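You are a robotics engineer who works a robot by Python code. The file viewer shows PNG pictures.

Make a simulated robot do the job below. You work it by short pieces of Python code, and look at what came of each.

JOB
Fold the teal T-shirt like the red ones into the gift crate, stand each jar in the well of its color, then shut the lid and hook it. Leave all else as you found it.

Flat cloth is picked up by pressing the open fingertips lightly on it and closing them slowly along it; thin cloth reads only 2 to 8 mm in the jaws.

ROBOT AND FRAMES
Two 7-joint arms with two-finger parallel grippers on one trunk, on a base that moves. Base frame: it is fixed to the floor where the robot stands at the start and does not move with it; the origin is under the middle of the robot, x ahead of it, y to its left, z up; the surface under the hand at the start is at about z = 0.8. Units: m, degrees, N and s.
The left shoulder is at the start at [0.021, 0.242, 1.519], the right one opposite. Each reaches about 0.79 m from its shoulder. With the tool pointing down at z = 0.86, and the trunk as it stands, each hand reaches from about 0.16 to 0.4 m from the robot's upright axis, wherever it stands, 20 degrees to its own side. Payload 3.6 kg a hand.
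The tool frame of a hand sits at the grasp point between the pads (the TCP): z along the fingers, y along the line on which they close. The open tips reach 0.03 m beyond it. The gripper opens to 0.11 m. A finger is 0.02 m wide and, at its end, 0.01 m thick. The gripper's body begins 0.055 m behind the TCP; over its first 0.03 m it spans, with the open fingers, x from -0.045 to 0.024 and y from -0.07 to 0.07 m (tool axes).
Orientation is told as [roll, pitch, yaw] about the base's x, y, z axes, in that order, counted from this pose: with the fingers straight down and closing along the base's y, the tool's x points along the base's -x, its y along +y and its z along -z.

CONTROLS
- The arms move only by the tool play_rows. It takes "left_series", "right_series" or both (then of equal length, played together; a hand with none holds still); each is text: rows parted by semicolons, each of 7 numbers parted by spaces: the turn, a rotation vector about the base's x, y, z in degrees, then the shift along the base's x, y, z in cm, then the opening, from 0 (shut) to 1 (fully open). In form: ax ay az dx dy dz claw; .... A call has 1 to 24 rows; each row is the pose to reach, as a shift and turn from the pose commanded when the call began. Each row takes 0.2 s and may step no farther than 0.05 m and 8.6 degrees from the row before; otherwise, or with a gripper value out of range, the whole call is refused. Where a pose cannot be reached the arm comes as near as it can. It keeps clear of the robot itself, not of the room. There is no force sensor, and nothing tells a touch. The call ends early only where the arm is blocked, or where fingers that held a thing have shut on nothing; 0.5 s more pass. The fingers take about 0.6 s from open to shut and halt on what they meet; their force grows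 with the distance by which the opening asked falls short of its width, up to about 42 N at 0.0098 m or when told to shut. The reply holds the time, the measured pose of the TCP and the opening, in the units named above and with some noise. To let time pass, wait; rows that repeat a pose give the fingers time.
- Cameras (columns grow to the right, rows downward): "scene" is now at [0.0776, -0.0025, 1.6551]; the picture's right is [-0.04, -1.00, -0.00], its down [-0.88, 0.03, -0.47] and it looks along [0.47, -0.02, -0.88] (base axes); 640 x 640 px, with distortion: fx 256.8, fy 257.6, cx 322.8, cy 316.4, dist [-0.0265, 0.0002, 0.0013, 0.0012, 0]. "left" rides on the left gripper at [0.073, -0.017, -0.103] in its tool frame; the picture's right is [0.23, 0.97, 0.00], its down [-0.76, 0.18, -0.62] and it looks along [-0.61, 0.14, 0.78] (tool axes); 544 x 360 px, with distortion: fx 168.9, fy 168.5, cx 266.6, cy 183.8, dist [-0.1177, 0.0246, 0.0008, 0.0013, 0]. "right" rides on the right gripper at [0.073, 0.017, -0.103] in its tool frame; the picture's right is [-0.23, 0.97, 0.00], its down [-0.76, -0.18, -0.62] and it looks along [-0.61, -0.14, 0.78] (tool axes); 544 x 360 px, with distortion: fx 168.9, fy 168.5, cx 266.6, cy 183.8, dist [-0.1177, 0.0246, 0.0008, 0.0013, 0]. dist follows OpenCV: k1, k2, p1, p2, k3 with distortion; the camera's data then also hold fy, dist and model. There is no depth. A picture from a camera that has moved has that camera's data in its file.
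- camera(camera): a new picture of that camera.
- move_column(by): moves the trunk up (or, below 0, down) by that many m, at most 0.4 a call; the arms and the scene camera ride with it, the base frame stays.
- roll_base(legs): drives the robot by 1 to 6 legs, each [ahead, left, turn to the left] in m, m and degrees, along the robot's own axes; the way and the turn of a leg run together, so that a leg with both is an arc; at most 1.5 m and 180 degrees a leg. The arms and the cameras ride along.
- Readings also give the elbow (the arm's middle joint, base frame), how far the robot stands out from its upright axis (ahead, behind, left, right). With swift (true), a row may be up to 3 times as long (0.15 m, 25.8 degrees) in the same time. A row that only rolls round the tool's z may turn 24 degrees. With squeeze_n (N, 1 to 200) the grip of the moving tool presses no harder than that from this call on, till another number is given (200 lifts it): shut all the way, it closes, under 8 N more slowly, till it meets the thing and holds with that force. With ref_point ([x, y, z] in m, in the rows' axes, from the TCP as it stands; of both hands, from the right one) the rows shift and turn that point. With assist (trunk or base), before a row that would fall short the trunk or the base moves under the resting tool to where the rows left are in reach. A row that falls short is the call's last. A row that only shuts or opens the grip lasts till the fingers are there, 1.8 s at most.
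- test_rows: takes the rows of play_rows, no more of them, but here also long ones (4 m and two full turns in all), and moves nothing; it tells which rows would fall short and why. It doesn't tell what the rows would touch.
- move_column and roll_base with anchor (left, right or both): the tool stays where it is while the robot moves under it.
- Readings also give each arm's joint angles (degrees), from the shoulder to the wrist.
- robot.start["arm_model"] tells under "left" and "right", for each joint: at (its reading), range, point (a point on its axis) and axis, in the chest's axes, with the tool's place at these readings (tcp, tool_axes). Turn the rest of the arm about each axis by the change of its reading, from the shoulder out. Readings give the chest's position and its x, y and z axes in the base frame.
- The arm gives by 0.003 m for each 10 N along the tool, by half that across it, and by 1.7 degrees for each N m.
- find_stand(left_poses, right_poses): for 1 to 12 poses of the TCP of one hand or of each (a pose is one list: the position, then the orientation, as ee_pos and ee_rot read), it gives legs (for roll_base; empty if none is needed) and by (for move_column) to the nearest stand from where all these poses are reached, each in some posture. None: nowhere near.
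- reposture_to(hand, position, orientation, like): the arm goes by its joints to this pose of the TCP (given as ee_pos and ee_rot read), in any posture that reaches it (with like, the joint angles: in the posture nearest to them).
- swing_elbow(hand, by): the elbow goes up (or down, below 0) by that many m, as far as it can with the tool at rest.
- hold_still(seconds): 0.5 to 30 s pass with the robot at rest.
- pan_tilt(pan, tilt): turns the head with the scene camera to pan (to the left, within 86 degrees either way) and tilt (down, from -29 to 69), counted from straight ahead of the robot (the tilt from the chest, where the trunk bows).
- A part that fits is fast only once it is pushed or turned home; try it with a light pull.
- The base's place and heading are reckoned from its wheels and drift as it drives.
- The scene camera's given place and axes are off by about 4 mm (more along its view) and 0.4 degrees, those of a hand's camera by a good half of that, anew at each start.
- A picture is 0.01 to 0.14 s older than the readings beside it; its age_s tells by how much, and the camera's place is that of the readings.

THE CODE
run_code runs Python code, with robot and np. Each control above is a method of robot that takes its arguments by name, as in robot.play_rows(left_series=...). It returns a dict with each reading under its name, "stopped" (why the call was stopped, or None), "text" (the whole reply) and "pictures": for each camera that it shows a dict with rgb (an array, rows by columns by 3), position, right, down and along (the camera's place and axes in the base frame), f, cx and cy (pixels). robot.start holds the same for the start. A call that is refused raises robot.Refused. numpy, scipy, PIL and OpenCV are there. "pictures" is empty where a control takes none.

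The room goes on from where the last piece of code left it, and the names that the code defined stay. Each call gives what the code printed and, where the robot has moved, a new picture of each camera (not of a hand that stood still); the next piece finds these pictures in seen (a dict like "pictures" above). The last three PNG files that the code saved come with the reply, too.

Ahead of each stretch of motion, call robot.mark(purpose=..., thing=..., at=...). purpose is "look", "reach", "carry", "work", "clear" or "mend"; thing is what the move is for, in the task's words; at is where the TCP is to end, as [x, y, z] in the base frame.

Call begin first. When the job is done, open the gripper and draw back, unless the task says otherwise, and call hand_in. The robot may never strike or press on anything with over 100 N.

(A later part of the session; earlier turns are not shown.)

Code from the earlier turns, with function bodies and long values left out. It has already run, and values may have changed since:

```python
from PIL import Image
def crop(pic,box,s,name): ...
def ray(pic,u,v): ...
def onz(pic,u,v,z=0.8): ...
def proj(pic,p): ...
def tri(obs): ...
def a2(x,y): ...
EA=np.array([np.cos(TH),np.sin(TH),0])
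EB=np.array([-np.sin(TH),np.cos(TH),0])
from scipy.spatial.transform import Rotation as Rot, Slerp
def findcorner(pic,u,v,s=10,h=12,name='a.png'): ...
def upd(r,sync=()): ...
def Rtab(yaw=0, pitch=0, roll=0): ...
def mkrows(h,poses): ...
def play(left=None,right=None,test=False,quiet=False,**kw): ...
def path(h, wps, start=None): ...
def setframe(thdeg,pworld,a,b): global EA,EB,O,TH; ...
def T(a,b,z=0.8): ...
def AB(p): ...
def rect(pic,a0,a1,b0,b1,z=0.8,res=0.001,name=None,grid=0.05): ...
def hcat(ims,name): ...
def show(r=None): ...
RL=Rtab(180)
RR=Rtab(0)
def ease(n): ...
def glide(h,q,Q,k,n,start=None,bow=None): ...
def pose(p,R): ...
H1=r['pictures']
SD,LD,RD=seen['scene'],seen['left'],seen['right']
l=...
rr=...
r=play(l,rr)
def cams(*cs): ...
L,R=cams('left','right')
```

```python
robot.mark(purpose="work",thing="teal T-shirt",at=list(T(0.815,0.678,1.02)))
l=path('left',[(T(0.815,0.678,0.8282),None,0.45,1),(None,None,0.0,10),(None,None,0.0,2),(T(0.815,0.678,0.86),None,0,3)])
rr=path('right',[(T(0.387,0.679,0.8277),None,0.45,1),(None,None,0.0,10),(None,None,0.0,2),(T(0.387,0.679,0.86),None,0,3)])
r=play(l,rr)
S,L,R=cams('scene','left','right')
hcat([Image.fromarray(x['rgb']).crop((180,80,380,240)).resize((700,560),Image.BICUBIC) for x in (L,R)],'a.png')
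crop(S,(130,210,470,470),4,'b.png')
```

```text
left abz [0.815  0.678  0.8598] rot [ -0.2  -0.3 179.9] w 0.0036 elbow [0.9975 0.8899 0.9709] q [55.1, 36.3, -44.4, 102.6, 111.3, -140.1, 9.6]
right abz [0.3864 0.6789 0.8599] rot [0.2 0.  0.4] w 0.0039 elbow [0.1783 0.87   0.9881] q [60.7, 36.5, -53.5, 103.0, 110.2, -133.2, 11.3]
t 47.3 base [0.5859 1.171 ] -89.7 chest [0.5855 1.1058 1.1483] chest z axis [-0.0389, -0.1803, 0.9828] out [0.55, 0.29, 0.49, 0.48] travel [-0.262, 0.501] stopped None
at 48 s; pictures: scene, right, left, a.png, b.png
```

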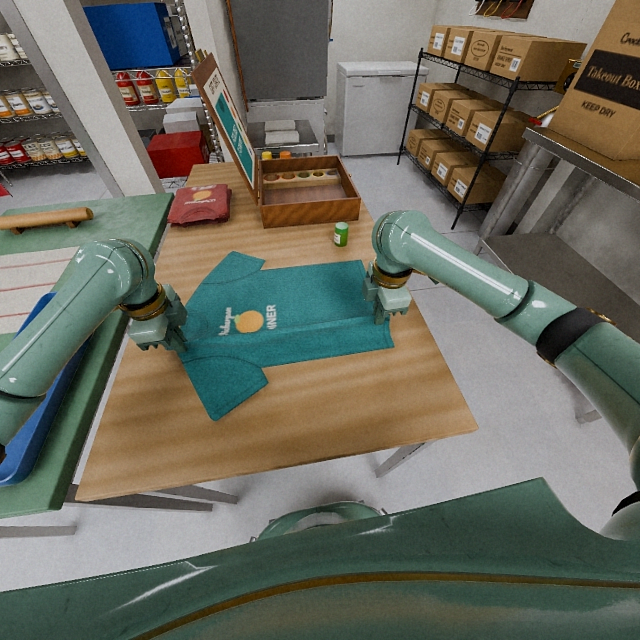

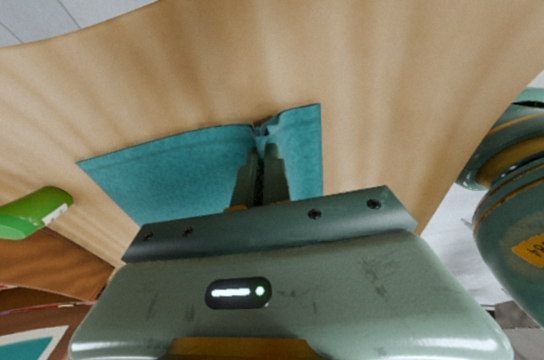

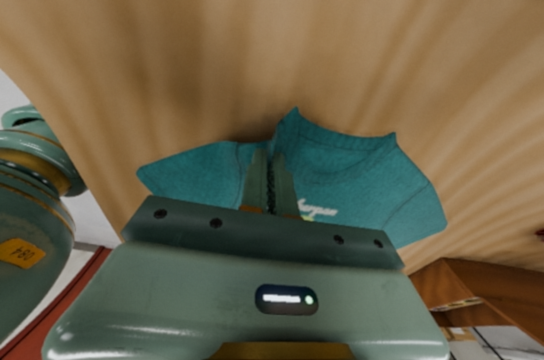

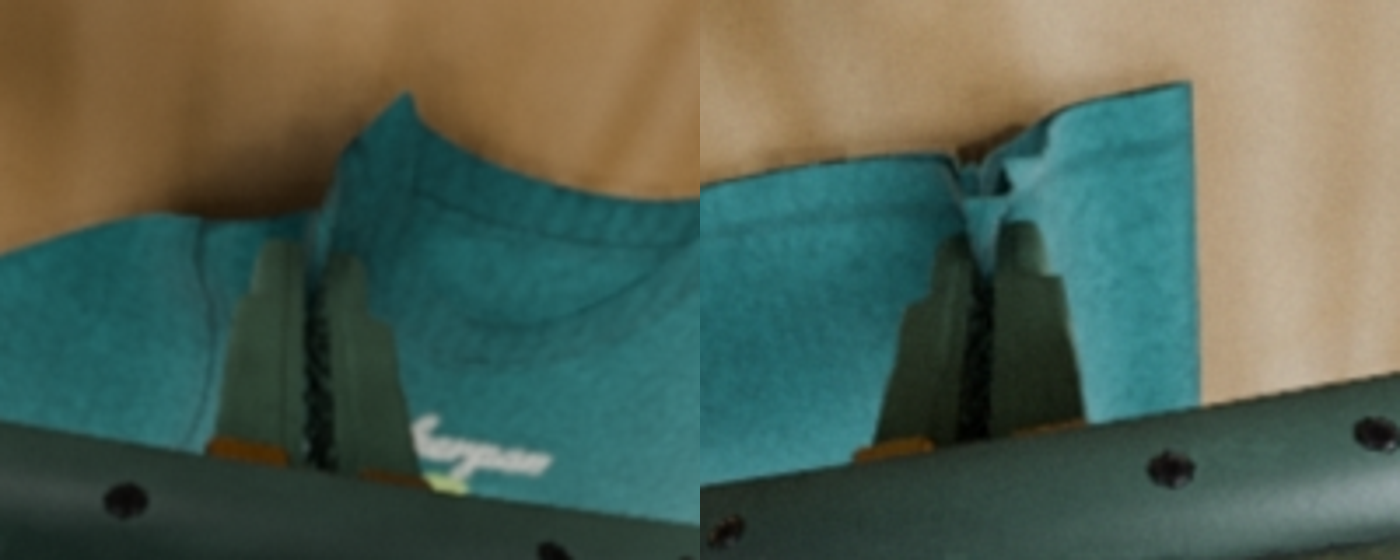

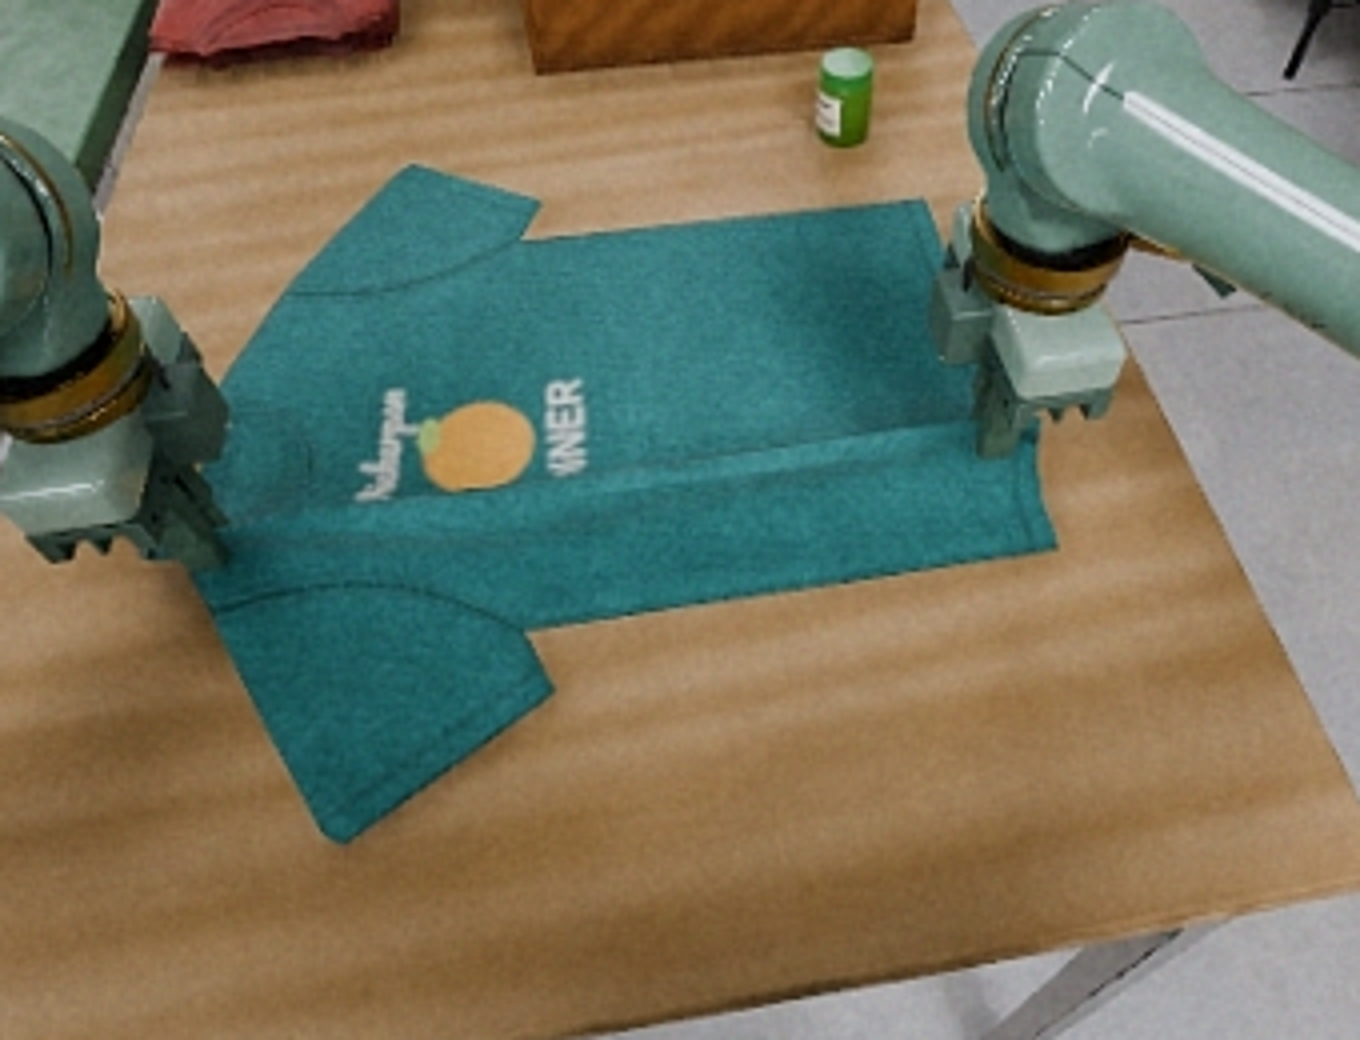

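```python
l=glide('left',T(0.817,0.605,1.02),None,0,10);rr=glide('right',T(0.385,0.606,1.02),None,0,10)
t=play(l,rr,test=True)
if 'every row' in t['text']:
    r=play(l,rr)
    S,L,R=cams('scene','left','right')
    crop(S,(100,120,500,470),3.5,'b.png')
```

```text
every row is in reach
left abz [0.8169 0.605  1.0195] rot [ -0.3   0.1 179.9] w 0.0036 elbow [0.9864 0.8199 1.117 ] q [91.9, 35.0, -63.9, 83.2, 135.9, -142.5, 10.2]
right abz [0.3846 0.6056 1.0194] rot [0.3 0.2 0.4] w 0.0039 elbow [0.2013 0.8077 1.1169] q [92.1, 32.4, -64.4, 83.8, 136.1, -142.7, 14.0]
t 50.2 base [0.5859 1.171 ] -89.7 chest [0.5855 1.1055 1.1484] chest z axis [-0.039, -0.1805, 0.9828] out [0.63, 0.29, 0.48, 0.46] travel [-0.262, 0.501] stopped None
at 51 s; pictures: scene, right, left, b.png
```

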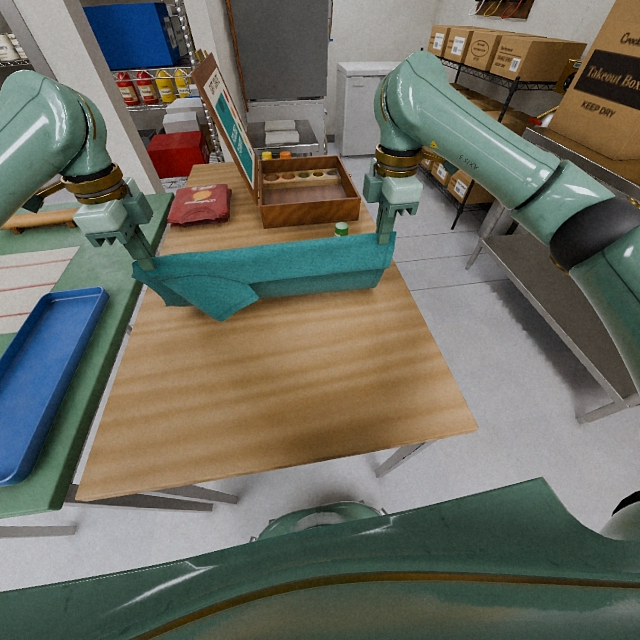

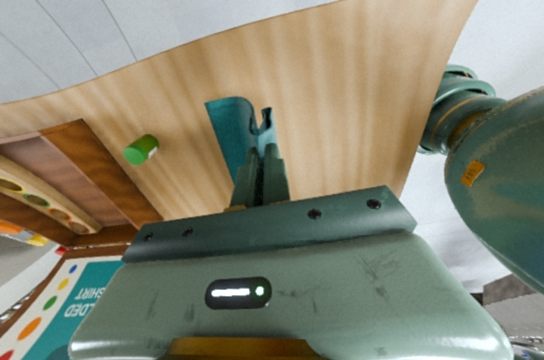

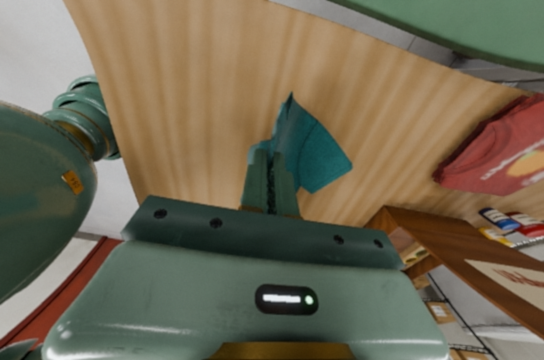

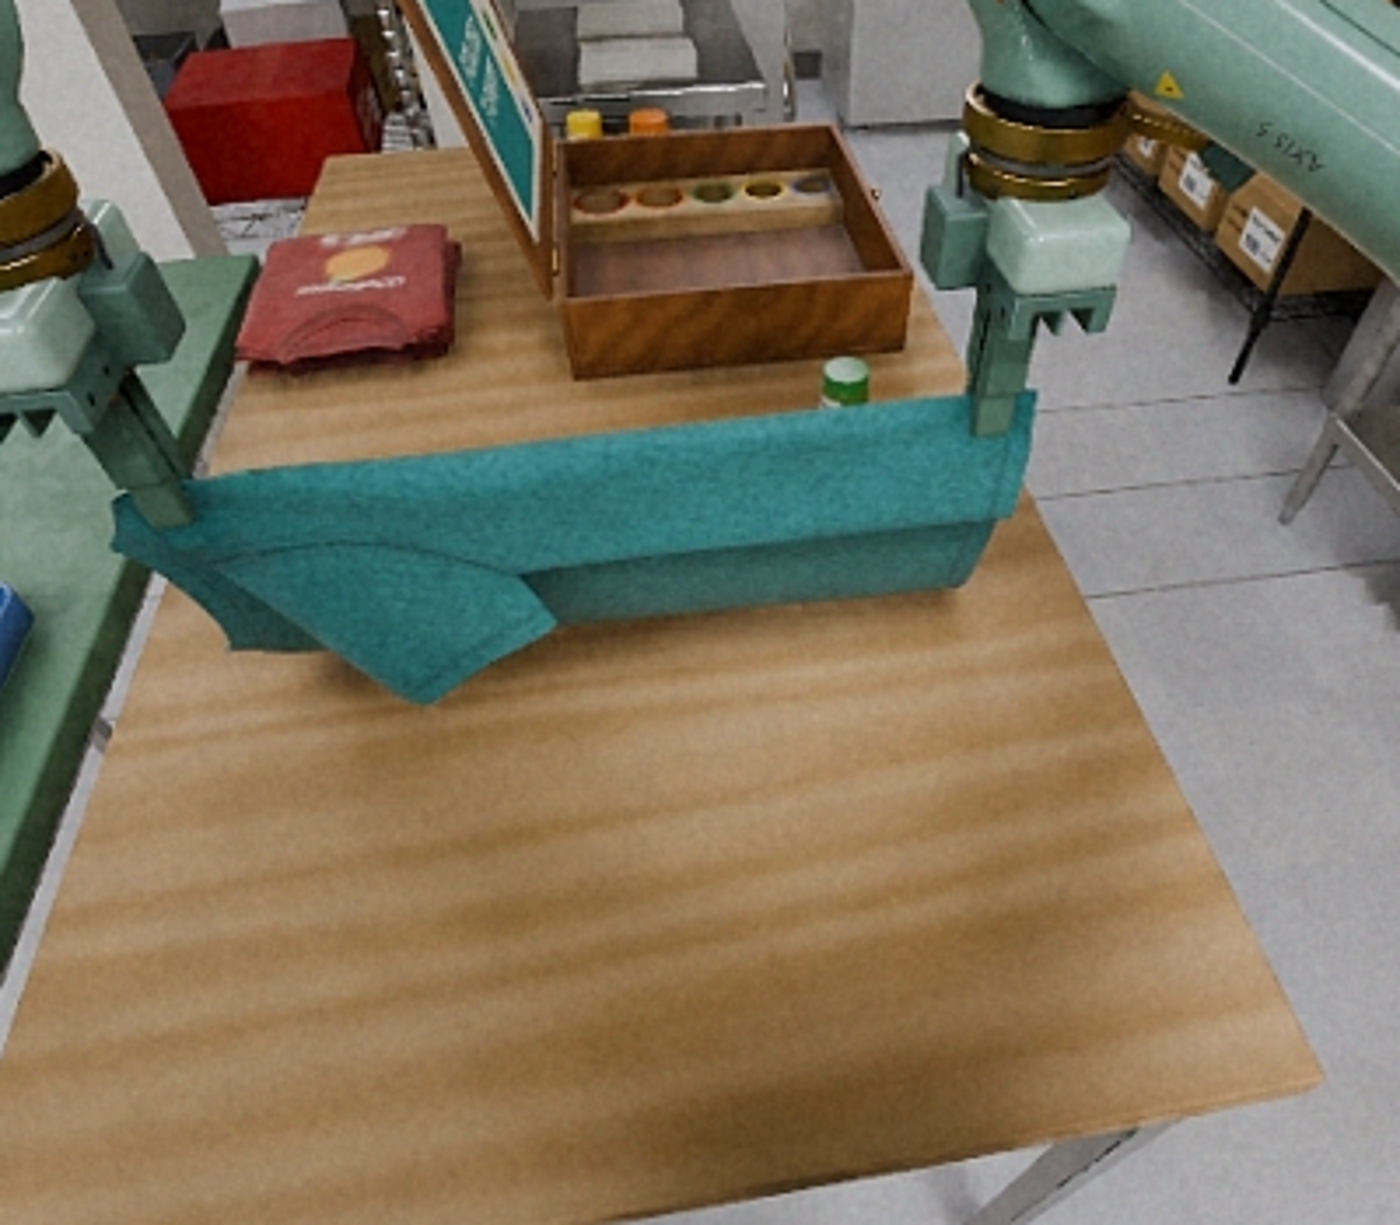

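```python
def onb(pic,u,v,b):
    o,d=ray(pic,u,v);t=(b-AB(o)[1])/(d@EB);return AB(o+d*t)
def ona(pic,u,v,a):
    o,d=ray(pic,u,v);t=(a-AB(o)[0])/(d@EA);return AB(o+d*t)
print('sleeve tip',onb(S,221.5,320.5,0.615),'flap edge',onb(S,389,267.5,0.615),'ridge',onb(S,300,242,0.607))
def tilt_a(deg,Rb): return Rot.from_rotvec(EA*np.radians(deg))*Rb
def toolz(R): return R.apply([0,0,-1.])
def tip(a,b,z,R): return T(a,b,z)-0.03*toolz(R)
print(AB(O+toolz(tilt_a(-30,RL))))
def lay(a,Rb,pts):
    out=[]
    for b,z,t in pts:
        R=tilt_a(t,Rb);out.append((tip(a,b,z,R),R,0))
    return out
key=np.array([[0,0.605,0.99,0],[2,0.615,0.965,0],[5,0.655,0.925,-4],[9,0.715,0.87,-14],[12,0.76,0.832,-24],[15,0.79,0.814,-30]])
pts=[[np.interp(i,key[:,0],key[:,j]) for j in(1,2,3)] for i in range(1,16)]
l=lay(0.817,RL,pts);rr=lay(0.385,RR,pts)
t=play(l,rr,test=True)
```

```text
sleeve tip [0.7427 0.615  0.8248] flap edge [0.3643 0.615  0.927 ] ridge [0.5478 0.607  1.0079]
[ 0.    -0.5   -0.866]
left hand would fall short: row 15 (row 15: joint 4 at its end (1 is at the shoulder); short by 0.01 m and 2.0 degrees; the last pose is in reach with the trunk moved by 0.05 m; with assist the robot looks for a place from which the rows are in reach)
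right hand would fall short: row 15 (row 15: joint 4 at its end (1 is at the shoulder); short by 0.009 m and 1.0 degrees; the last pose is in reach with the trunk moved by 0.05 m; with assist the robot looks for a place from which the rows are in reach)
at 51 s; pictures: scene
```

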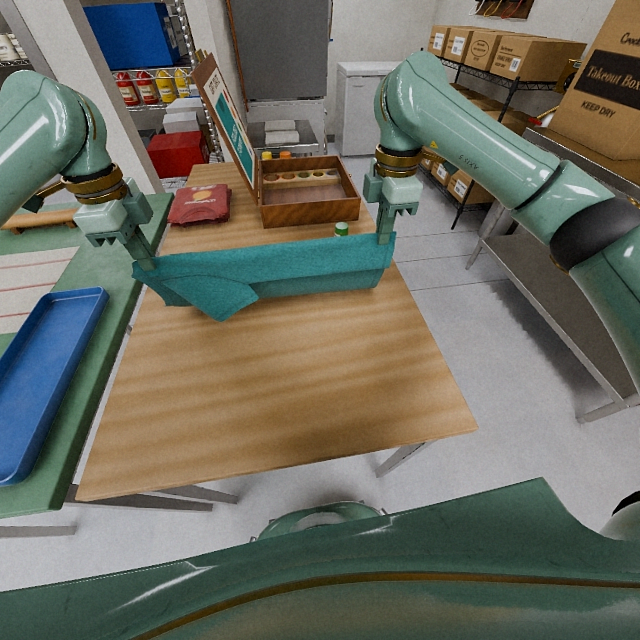

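```python
robot.mark(purpose="work",thing="teal T-shirt",at=list(T(0.817,0.785,0.84)))
key=np.array([[0,0.605,0.99,0],[2,0.613,0.965,0],[5,0.65,0.925,-2],[9,0.707,0.87,-9],[12,0.748,0.832,-18],[15,0.775,0.812,-24]])
pts=[[np.interp(i,key[:,0],key[:,j]) for j in(1,2,3)] for i in range(1,16)]
l=lay(0.817,RL,pts);rr=lay(0.385,RR,pts)
t=play(l,rr,test=True)
r=play(l[:10],rr[:10])
S,=cams('scene');crop(S,(100,170,500,490),3.5,'b.png')
```

```text
every row is in reach
left abz [0.8166 0.7271 0.8864] rot [ 11.5   0.  179.7] w 0.0036 elbow [1.0556 0.9181 1.0149] q [58.8, 51.1, -55.3, 124.8, 100.8, -121.8, 12.6]
right abz [0.3849 0.7271 0.8862] rot [-11.7   0.1   0.1] w 0.0039 elbow [0.1328 0.8949 1.0139] q [62.4, 47.4, -60.1, 124.9, 100.9, -123.3, 19.1]
t 53.9 base [0.5859 1.171 ] -89.7 chest [0.5855 1.1056 1.1485] chest z axis [-0.0389, -0.1803, 0.9828] out [0.49, 0.29, 0.54, 0.53] travel [-0.262, 0.501] stopped None
at 54 s; pictures: scene, right, left, b.png
```

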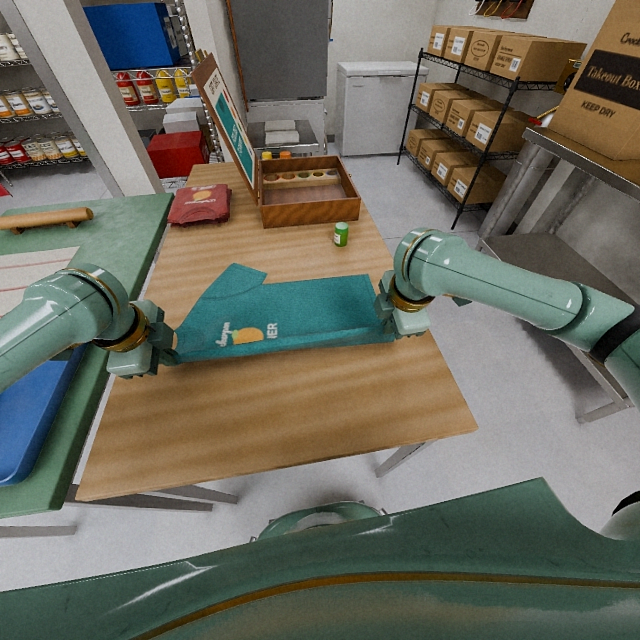

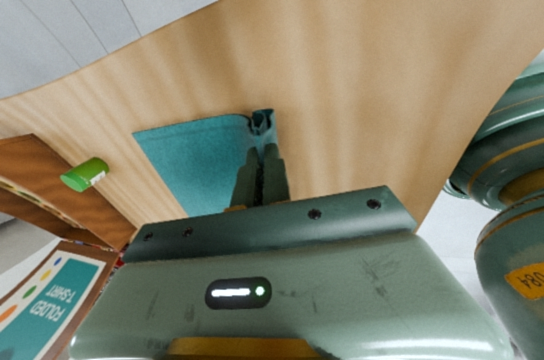

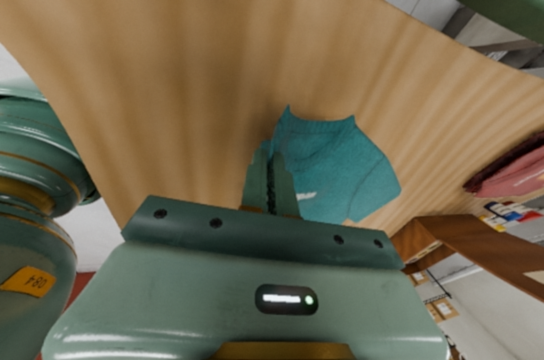

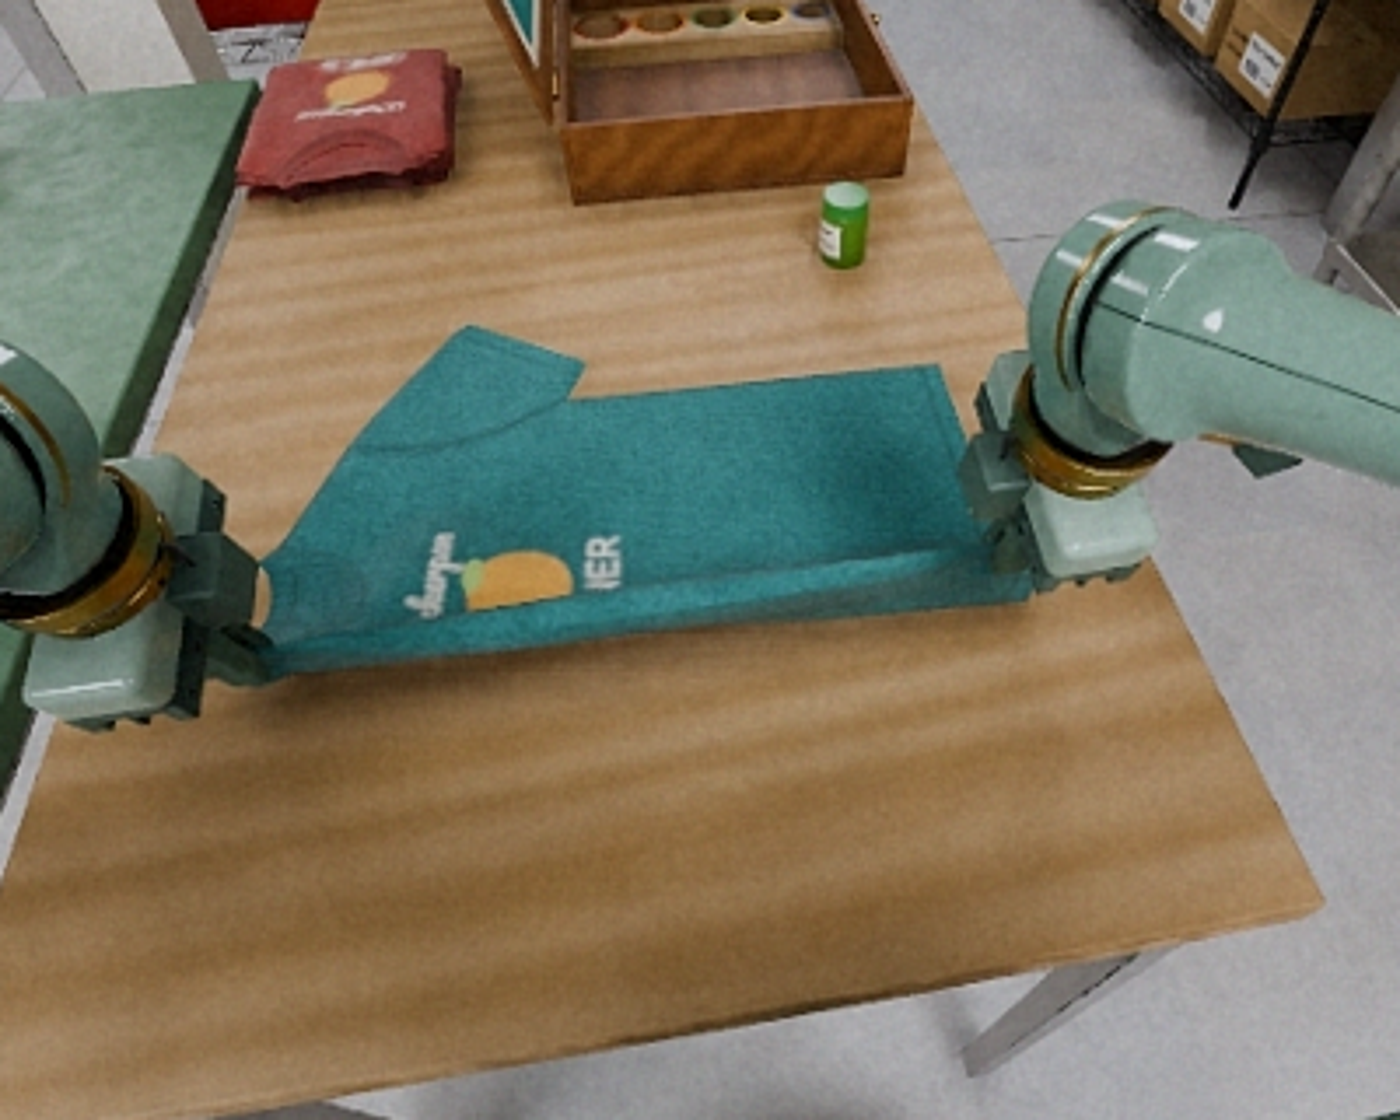

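```python
L,R=cams('left','right')
hcat([Image.fromarray(x['rgb']).crop((220,90,320,170)).resize((700,560),Image.BICUBIC) for x in (L,R)],'a.png')
print('flap corner on table?',AB(onz(R,272,108,0.802)),ona(R,272,108,0.358), AB(onz(S,393.5,341,0.802)))
print('far hem corner',AB(onz(R,132,132,0.801)),AB(onz(S,368,274,0.801)))
```

```text
flap corner on table? [0.3579 0.7215 0.802 ] [0.358  0.7214 0.8016] [0.3632 0.7209 0.802 ]
far hem corner [0.348  0.5041 0.801 ] [0.3593 0.4981 0.801 ]
at 54 s; pictures: a.png
```

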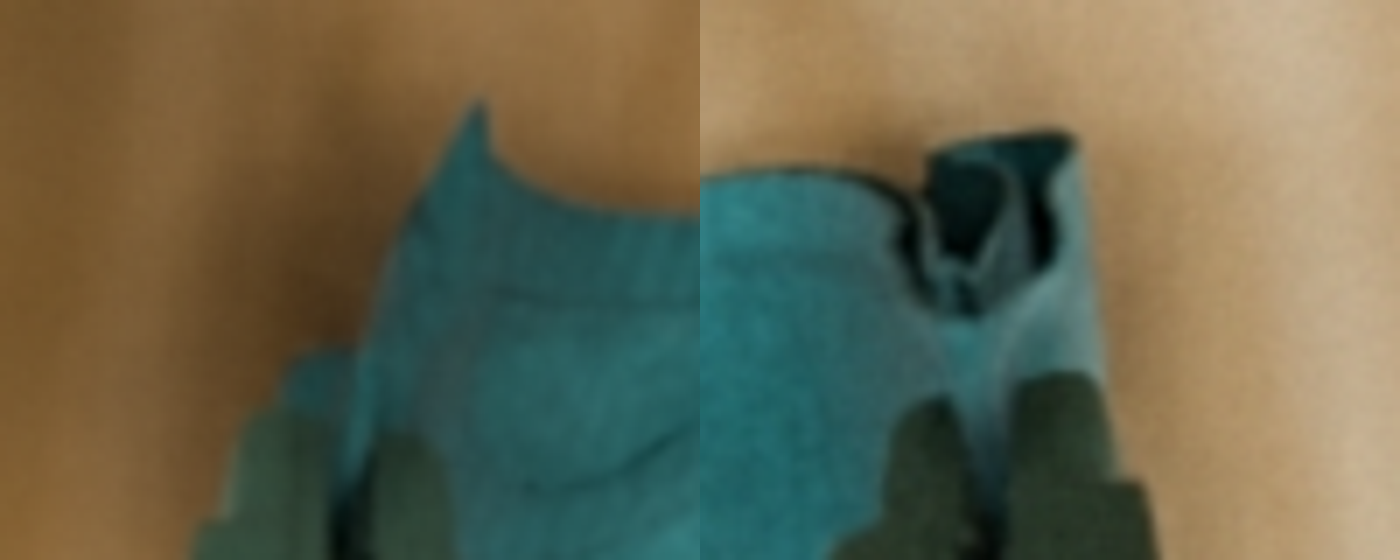

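```python
pts=[[0.738,0.853,-14],[0.753,0.843,-17],[0.765,0.831,-20],[0.773,0.820,-22.5],[0.776,0.812,-24]]
l=lay(0.817,RL,pts);rr=lay(0.385,RR,pts)
r=play(l,rr)
S,L,R=cams('scene','left','right');crop(S,(100,170,500,490),3.5,'b.png')
hcat([Image.fromarray(x['rgb']).crop((190,80,330,192)).resize((700,560),Image.BICUBIC) for x in (L,R)],'a.png')
```

```text
left abz [0.8169 0.7884 0.8384] rot [ 23.7   0.  179.9] w 0.0036 elbow [1.0799 0.9839 0.9921] q [40.0, 58.2, -56.8, 140.4, 67.9, -108.3, 13.7]
right abz [0.3851 0.7885 0.8393] rot [-23.7   0.1   0.2] w 0.0039 elbow [0.1107 0.9526 0.9818] q [45.9, 53.1, -64.0, 140.3, 69.6, -114.7, 22.1]
t 56.0 base [0.5859 1.171 ] -89.7 chest [0.5855 1.1058 1.1485] chest z axis [-0.0389, -0.1802, 0.9829] out [0.42, 0.29, 0.56, 0.55] travel [-0.262, 0.501] stopped None
at 56 s; pictures: scene, right, left, b.png, a.png
```

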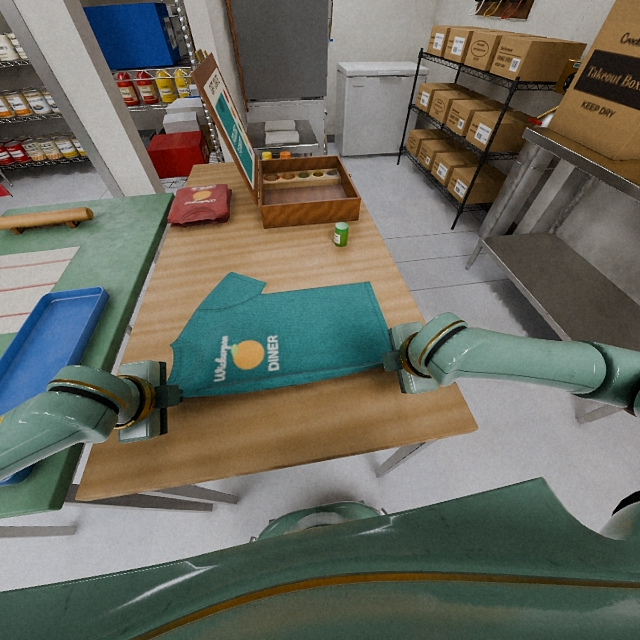

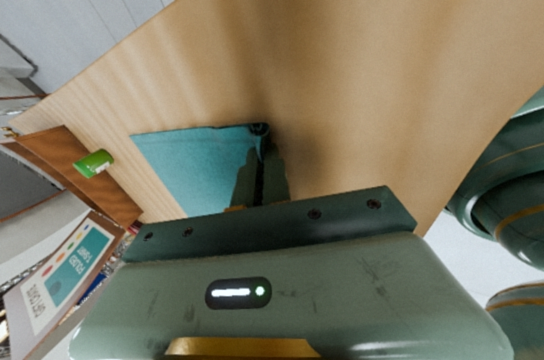

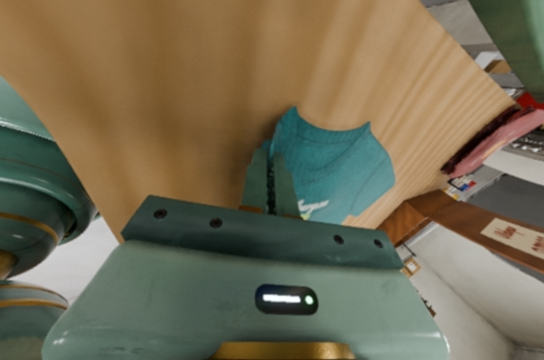

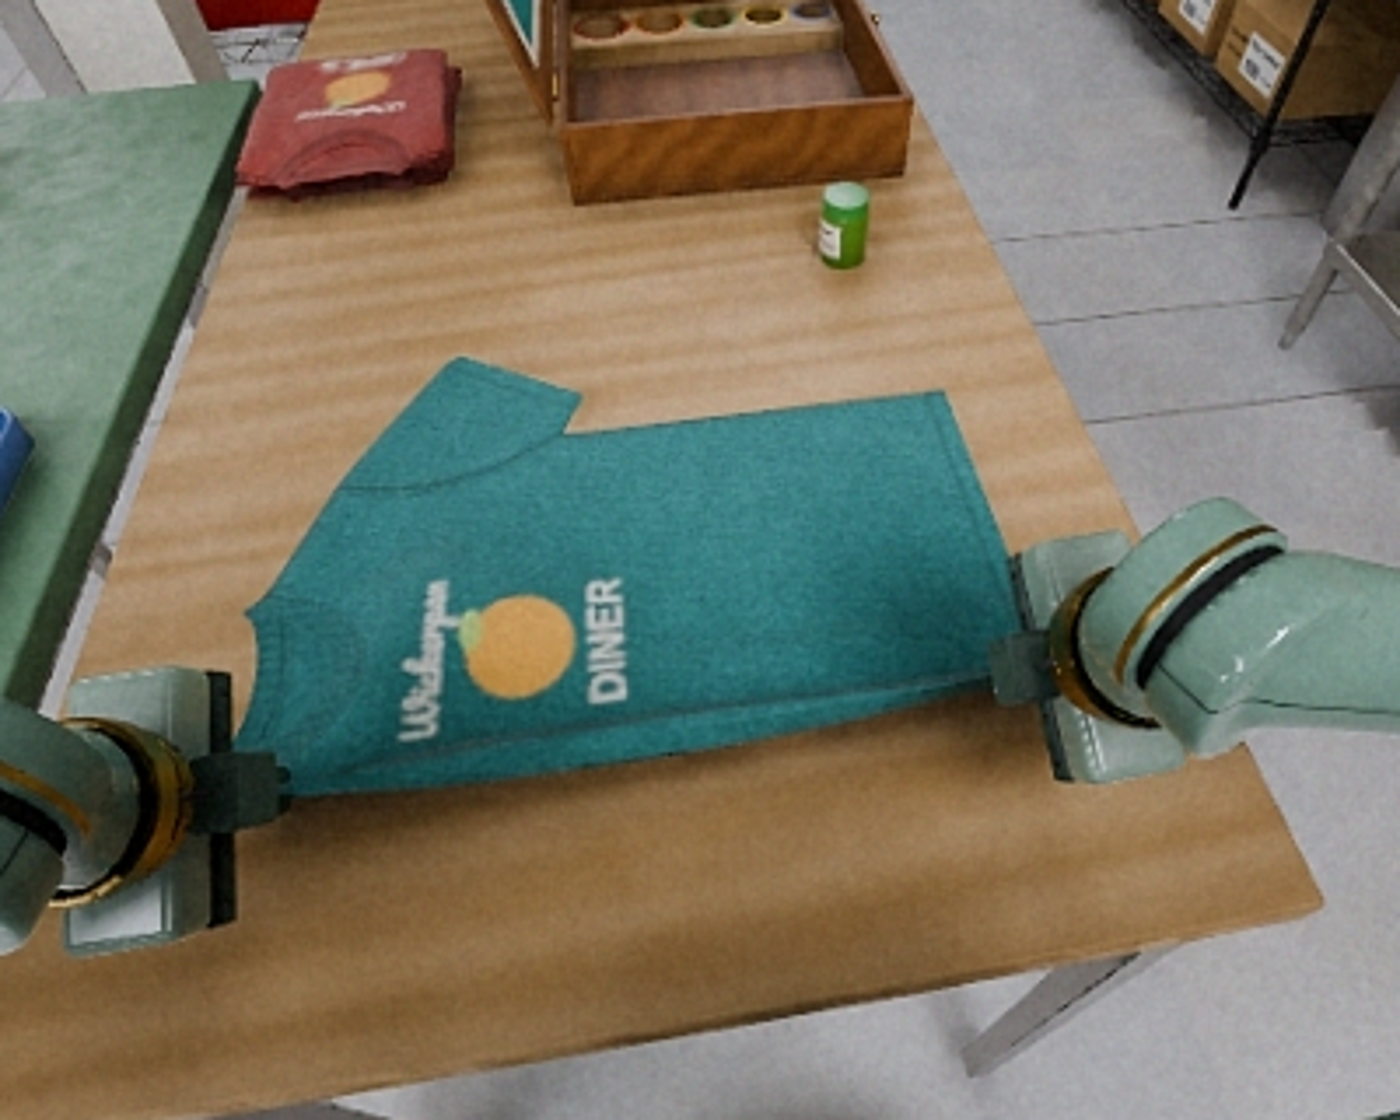

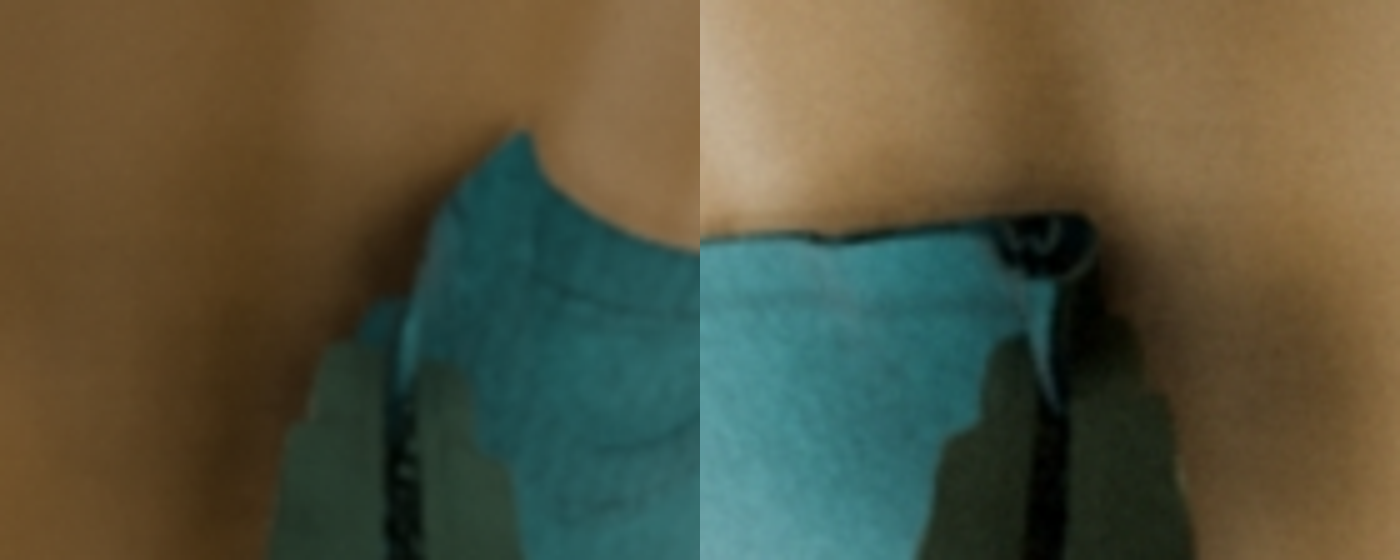

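```python
print('far hem corner',AB(onz(S,100+944/3.5-.5,170+391/3.5-.5,0.803)),'pit',AB(onz(S,100+565/3.5-.5,170+435/3.5-.5,0.803)))
def lay(a,Rb,pts):
    out=[]
    for p in pts:
        b,z,t=p[:3];R=tilt_a(t,Rb);out.append((tip(a,b,z,R),R,p[3] if len(p)>3 else 0))
    return out
robot.mark(purpose="clear",thing="teal T-shirt",at=list(T(0.817,0.79,0.90)))
pts=[[0.777,0.814,-23.5,0.2],[0.778,0.815,-23,0.22],[0.780,0.816,-22,0.22],[0.792,0.820,-16,0.24],[0.803,0.832,-10,0.26],[0.803,0.852,-5,0.3],[0.785,0.872,-1,0.35]]
l=lay(0.817,RL,pts);rr=lay(0.385,RR,pts)
l+=glide('left',T(0.815,0.622,0.90),RL,0.5,7,start=l[-1]);rr+=glide('right',T(0.385,0.622,0.90),RR,0.5,7,start=rr[-1])
t=play(l,rr,test=True)
if 'every row' in t['text']:
    r=play(l,rr)
    S,L,R=cams('scene','left','right');crop(S,(100,170,500,490),3.5,'b.png')
    hcat([rect(S,0.3,0.95,0.35,0.95,z=0.804),rect(L,0.3,0.95,0.45,0.9,z=0.804),rect(R,0.3,0.95,0.45,0.9,z=0.804)],'a.png')
```

```text
far hem corner [0.3647 0.5281 0.803 ] pit [0.6552 0.5254 0.803 ]
every row is in reach
left abz [0.8151 0.6216 0.8989] rot [ -0.5  -0.1 179.6] w 0.0537 elbow [0.9858 0.8453 1.0251] q [70.8, 34.5, -54.4, 88.5, 114.5, -133.9, 1.8]
right abz [0.3849 0.6221 0.8996] rot [0.2 0.3 0.4] w 0.0534 elbow [0.1976 0.8335 1.0289] q [72.5, 32.6, -57.6, 89.3, 114.4, -132.8, 5.5]
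t 59.3 base [0.5859 1.171 ] -89.7 chest [0.5854 1.1056 1.1484] chest z axis [-0.0389, -0.1804, 0.9828] out [0.61, 0.29, 0.48, 0.47] travel [-0.262, 0.501] stopped None
at 59 s; pictures: scene, right, left, b.png, a.png
```

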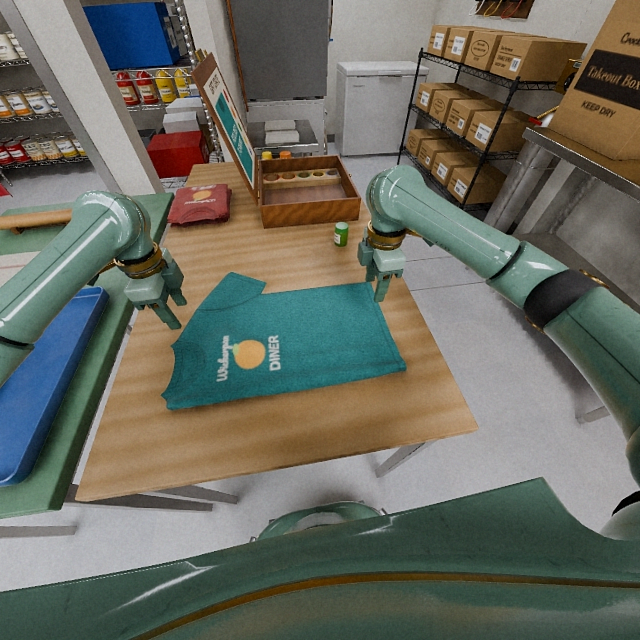

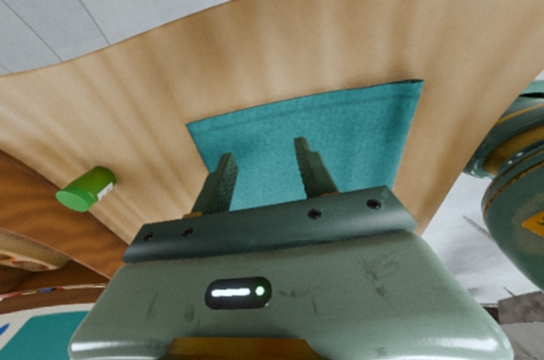

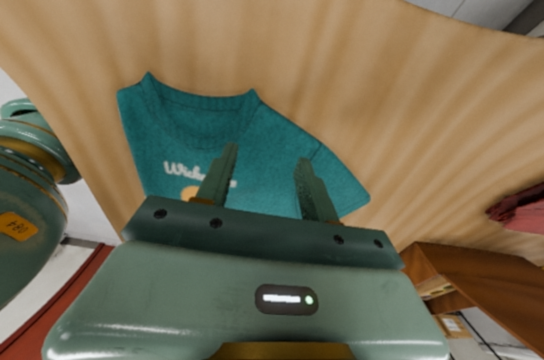

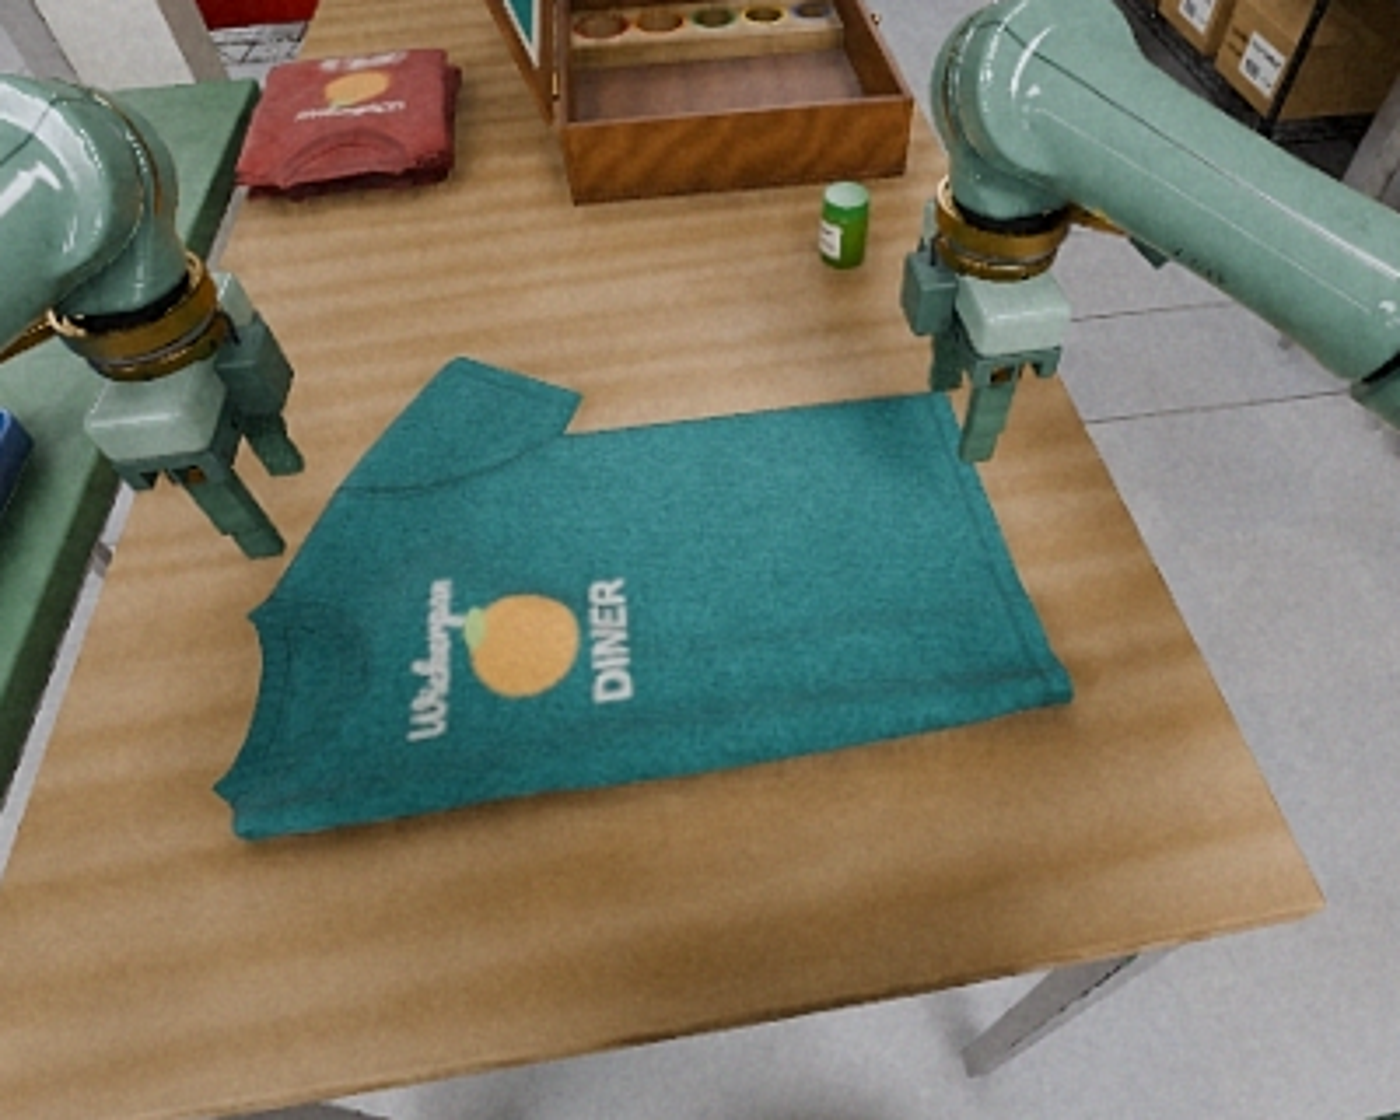

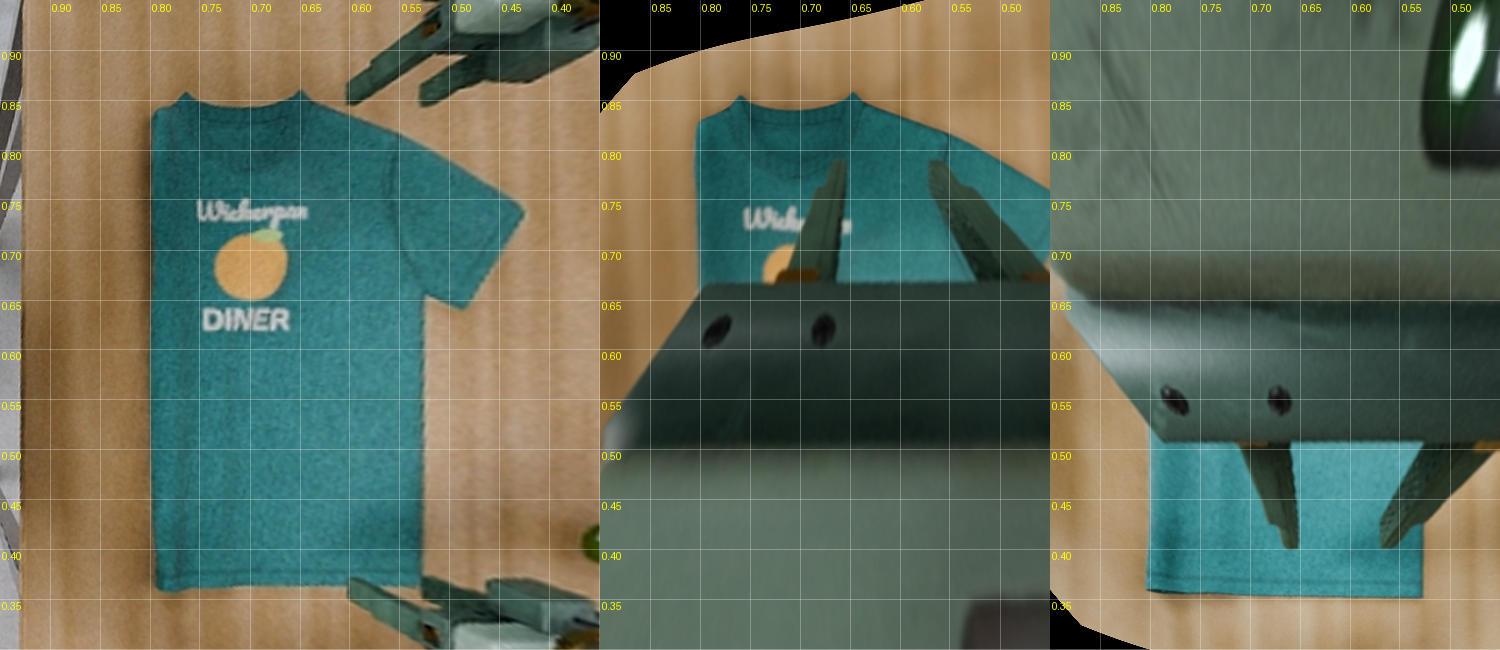

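```python
robot.mark(purpose="reach",thing="teal T-shirt",at=list(T(0.812,0.608,0.83)))
aL,aR=0.810,0.385
l=glide('left',T(aL,0.608,0.835),RL,0.5,4);rr=glide('right',T(aR,0.608,0.835),RR,0.5,4)
l+=path('left',[(T(aL,0.608,0.8282),None,None,2),(T(aL,0.6085,0.8282),None,None,1)],start=l[-1]);rr+=path('right',[(T(aR,0.608,0.8277),None,None,2),(T(aR,0.6085,0.8277),None,None,1)],start=rr[-1])
r=play(l,rr)
robot.mark(purpose="work",thing="teal T-shirt",at=list(T(0.812,0.785,1.005)))
l=path('left',[(T(aL,0.633,0.8282),None,0.03,12),(T(aL,0.6335,0.8282),None,0.0,1),(T(aL,0.6335,0.8282),None,0.0,1),(T(aL,0.645,0.858),None,0,3)])
rr=path('right',[(T(aR,0.633,0.8277),None,0.03,12),(T(aR,0.6335,0.8277),None,0.0,1),(T(aR,0.6335,0.8277),None,0.0,1),(T(aR,0.645,0.858),None,0,3)])
r=play(l,rr)
S,L,R=cams('scene','left','right');crop(S,(100,170,500,490),3.5,'b.png')
hcat([Image.fromarray(x['rgb']).crop((180,80,380,240)).resize((700,560),Image.BICUBIC) for x in (L,R)],'a.png')
```

```text
left abz [0.8105 0.6084 0.8309] rot [ -0.2  -0.1 179.6] w 0.0537 elbow [0.9617 0.8523 0.9889] q [63.4, 29.3, -51.6, 80.1, 98.7, -124.3, -10.6]
right abz [0.3846 0.6084 0.8304] rot [0.  0.3 0.4] w 0.0534 elbow [0.2189 0.8434 0.9909] q [64.6, 28.2, -54.5, 80.8, 98.7, -123.3, -7.4]
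t 60.9 base [0.5858 1.171 ] -89.7 chest [0.5856 1.1065 1.1488] chest z axis [-0.0387, -0.1791, 0.9831] out [0.62, 0.29, 0.45, 0.45] travel [-0.262, 0.501] stopped None
left abz [0.8103 0.6451 0.8576] rot [ -0.4  -0.2 179.8] w 0.0042 elbow [0.9914 0.865  0.9971] q [63.4, 35.6, -53.2, 93.4, 107.6, -129.4, 0.9]
right abz [0.3848 0.6455 0.8573] rot [ 0.1 -0.1  0.1] w 0.0039 elbow [0.19   0.8544 1.    ] q [64.9, 34.2, -56.1, 94.1, 107.3, -128.3, 3.9]
t 69.7 base [0.5859 1.171 ] -89.7 chest [0.5854 1.1056 1.1485] chest z axis [-0.0389, -0.1803, 0.9828] out [0.59, 0.29, 0.48, 0.47] travel [-0.262, 0.501] stopped None
at 70 s; pictures: scene, right, left, b.png, a.png
```

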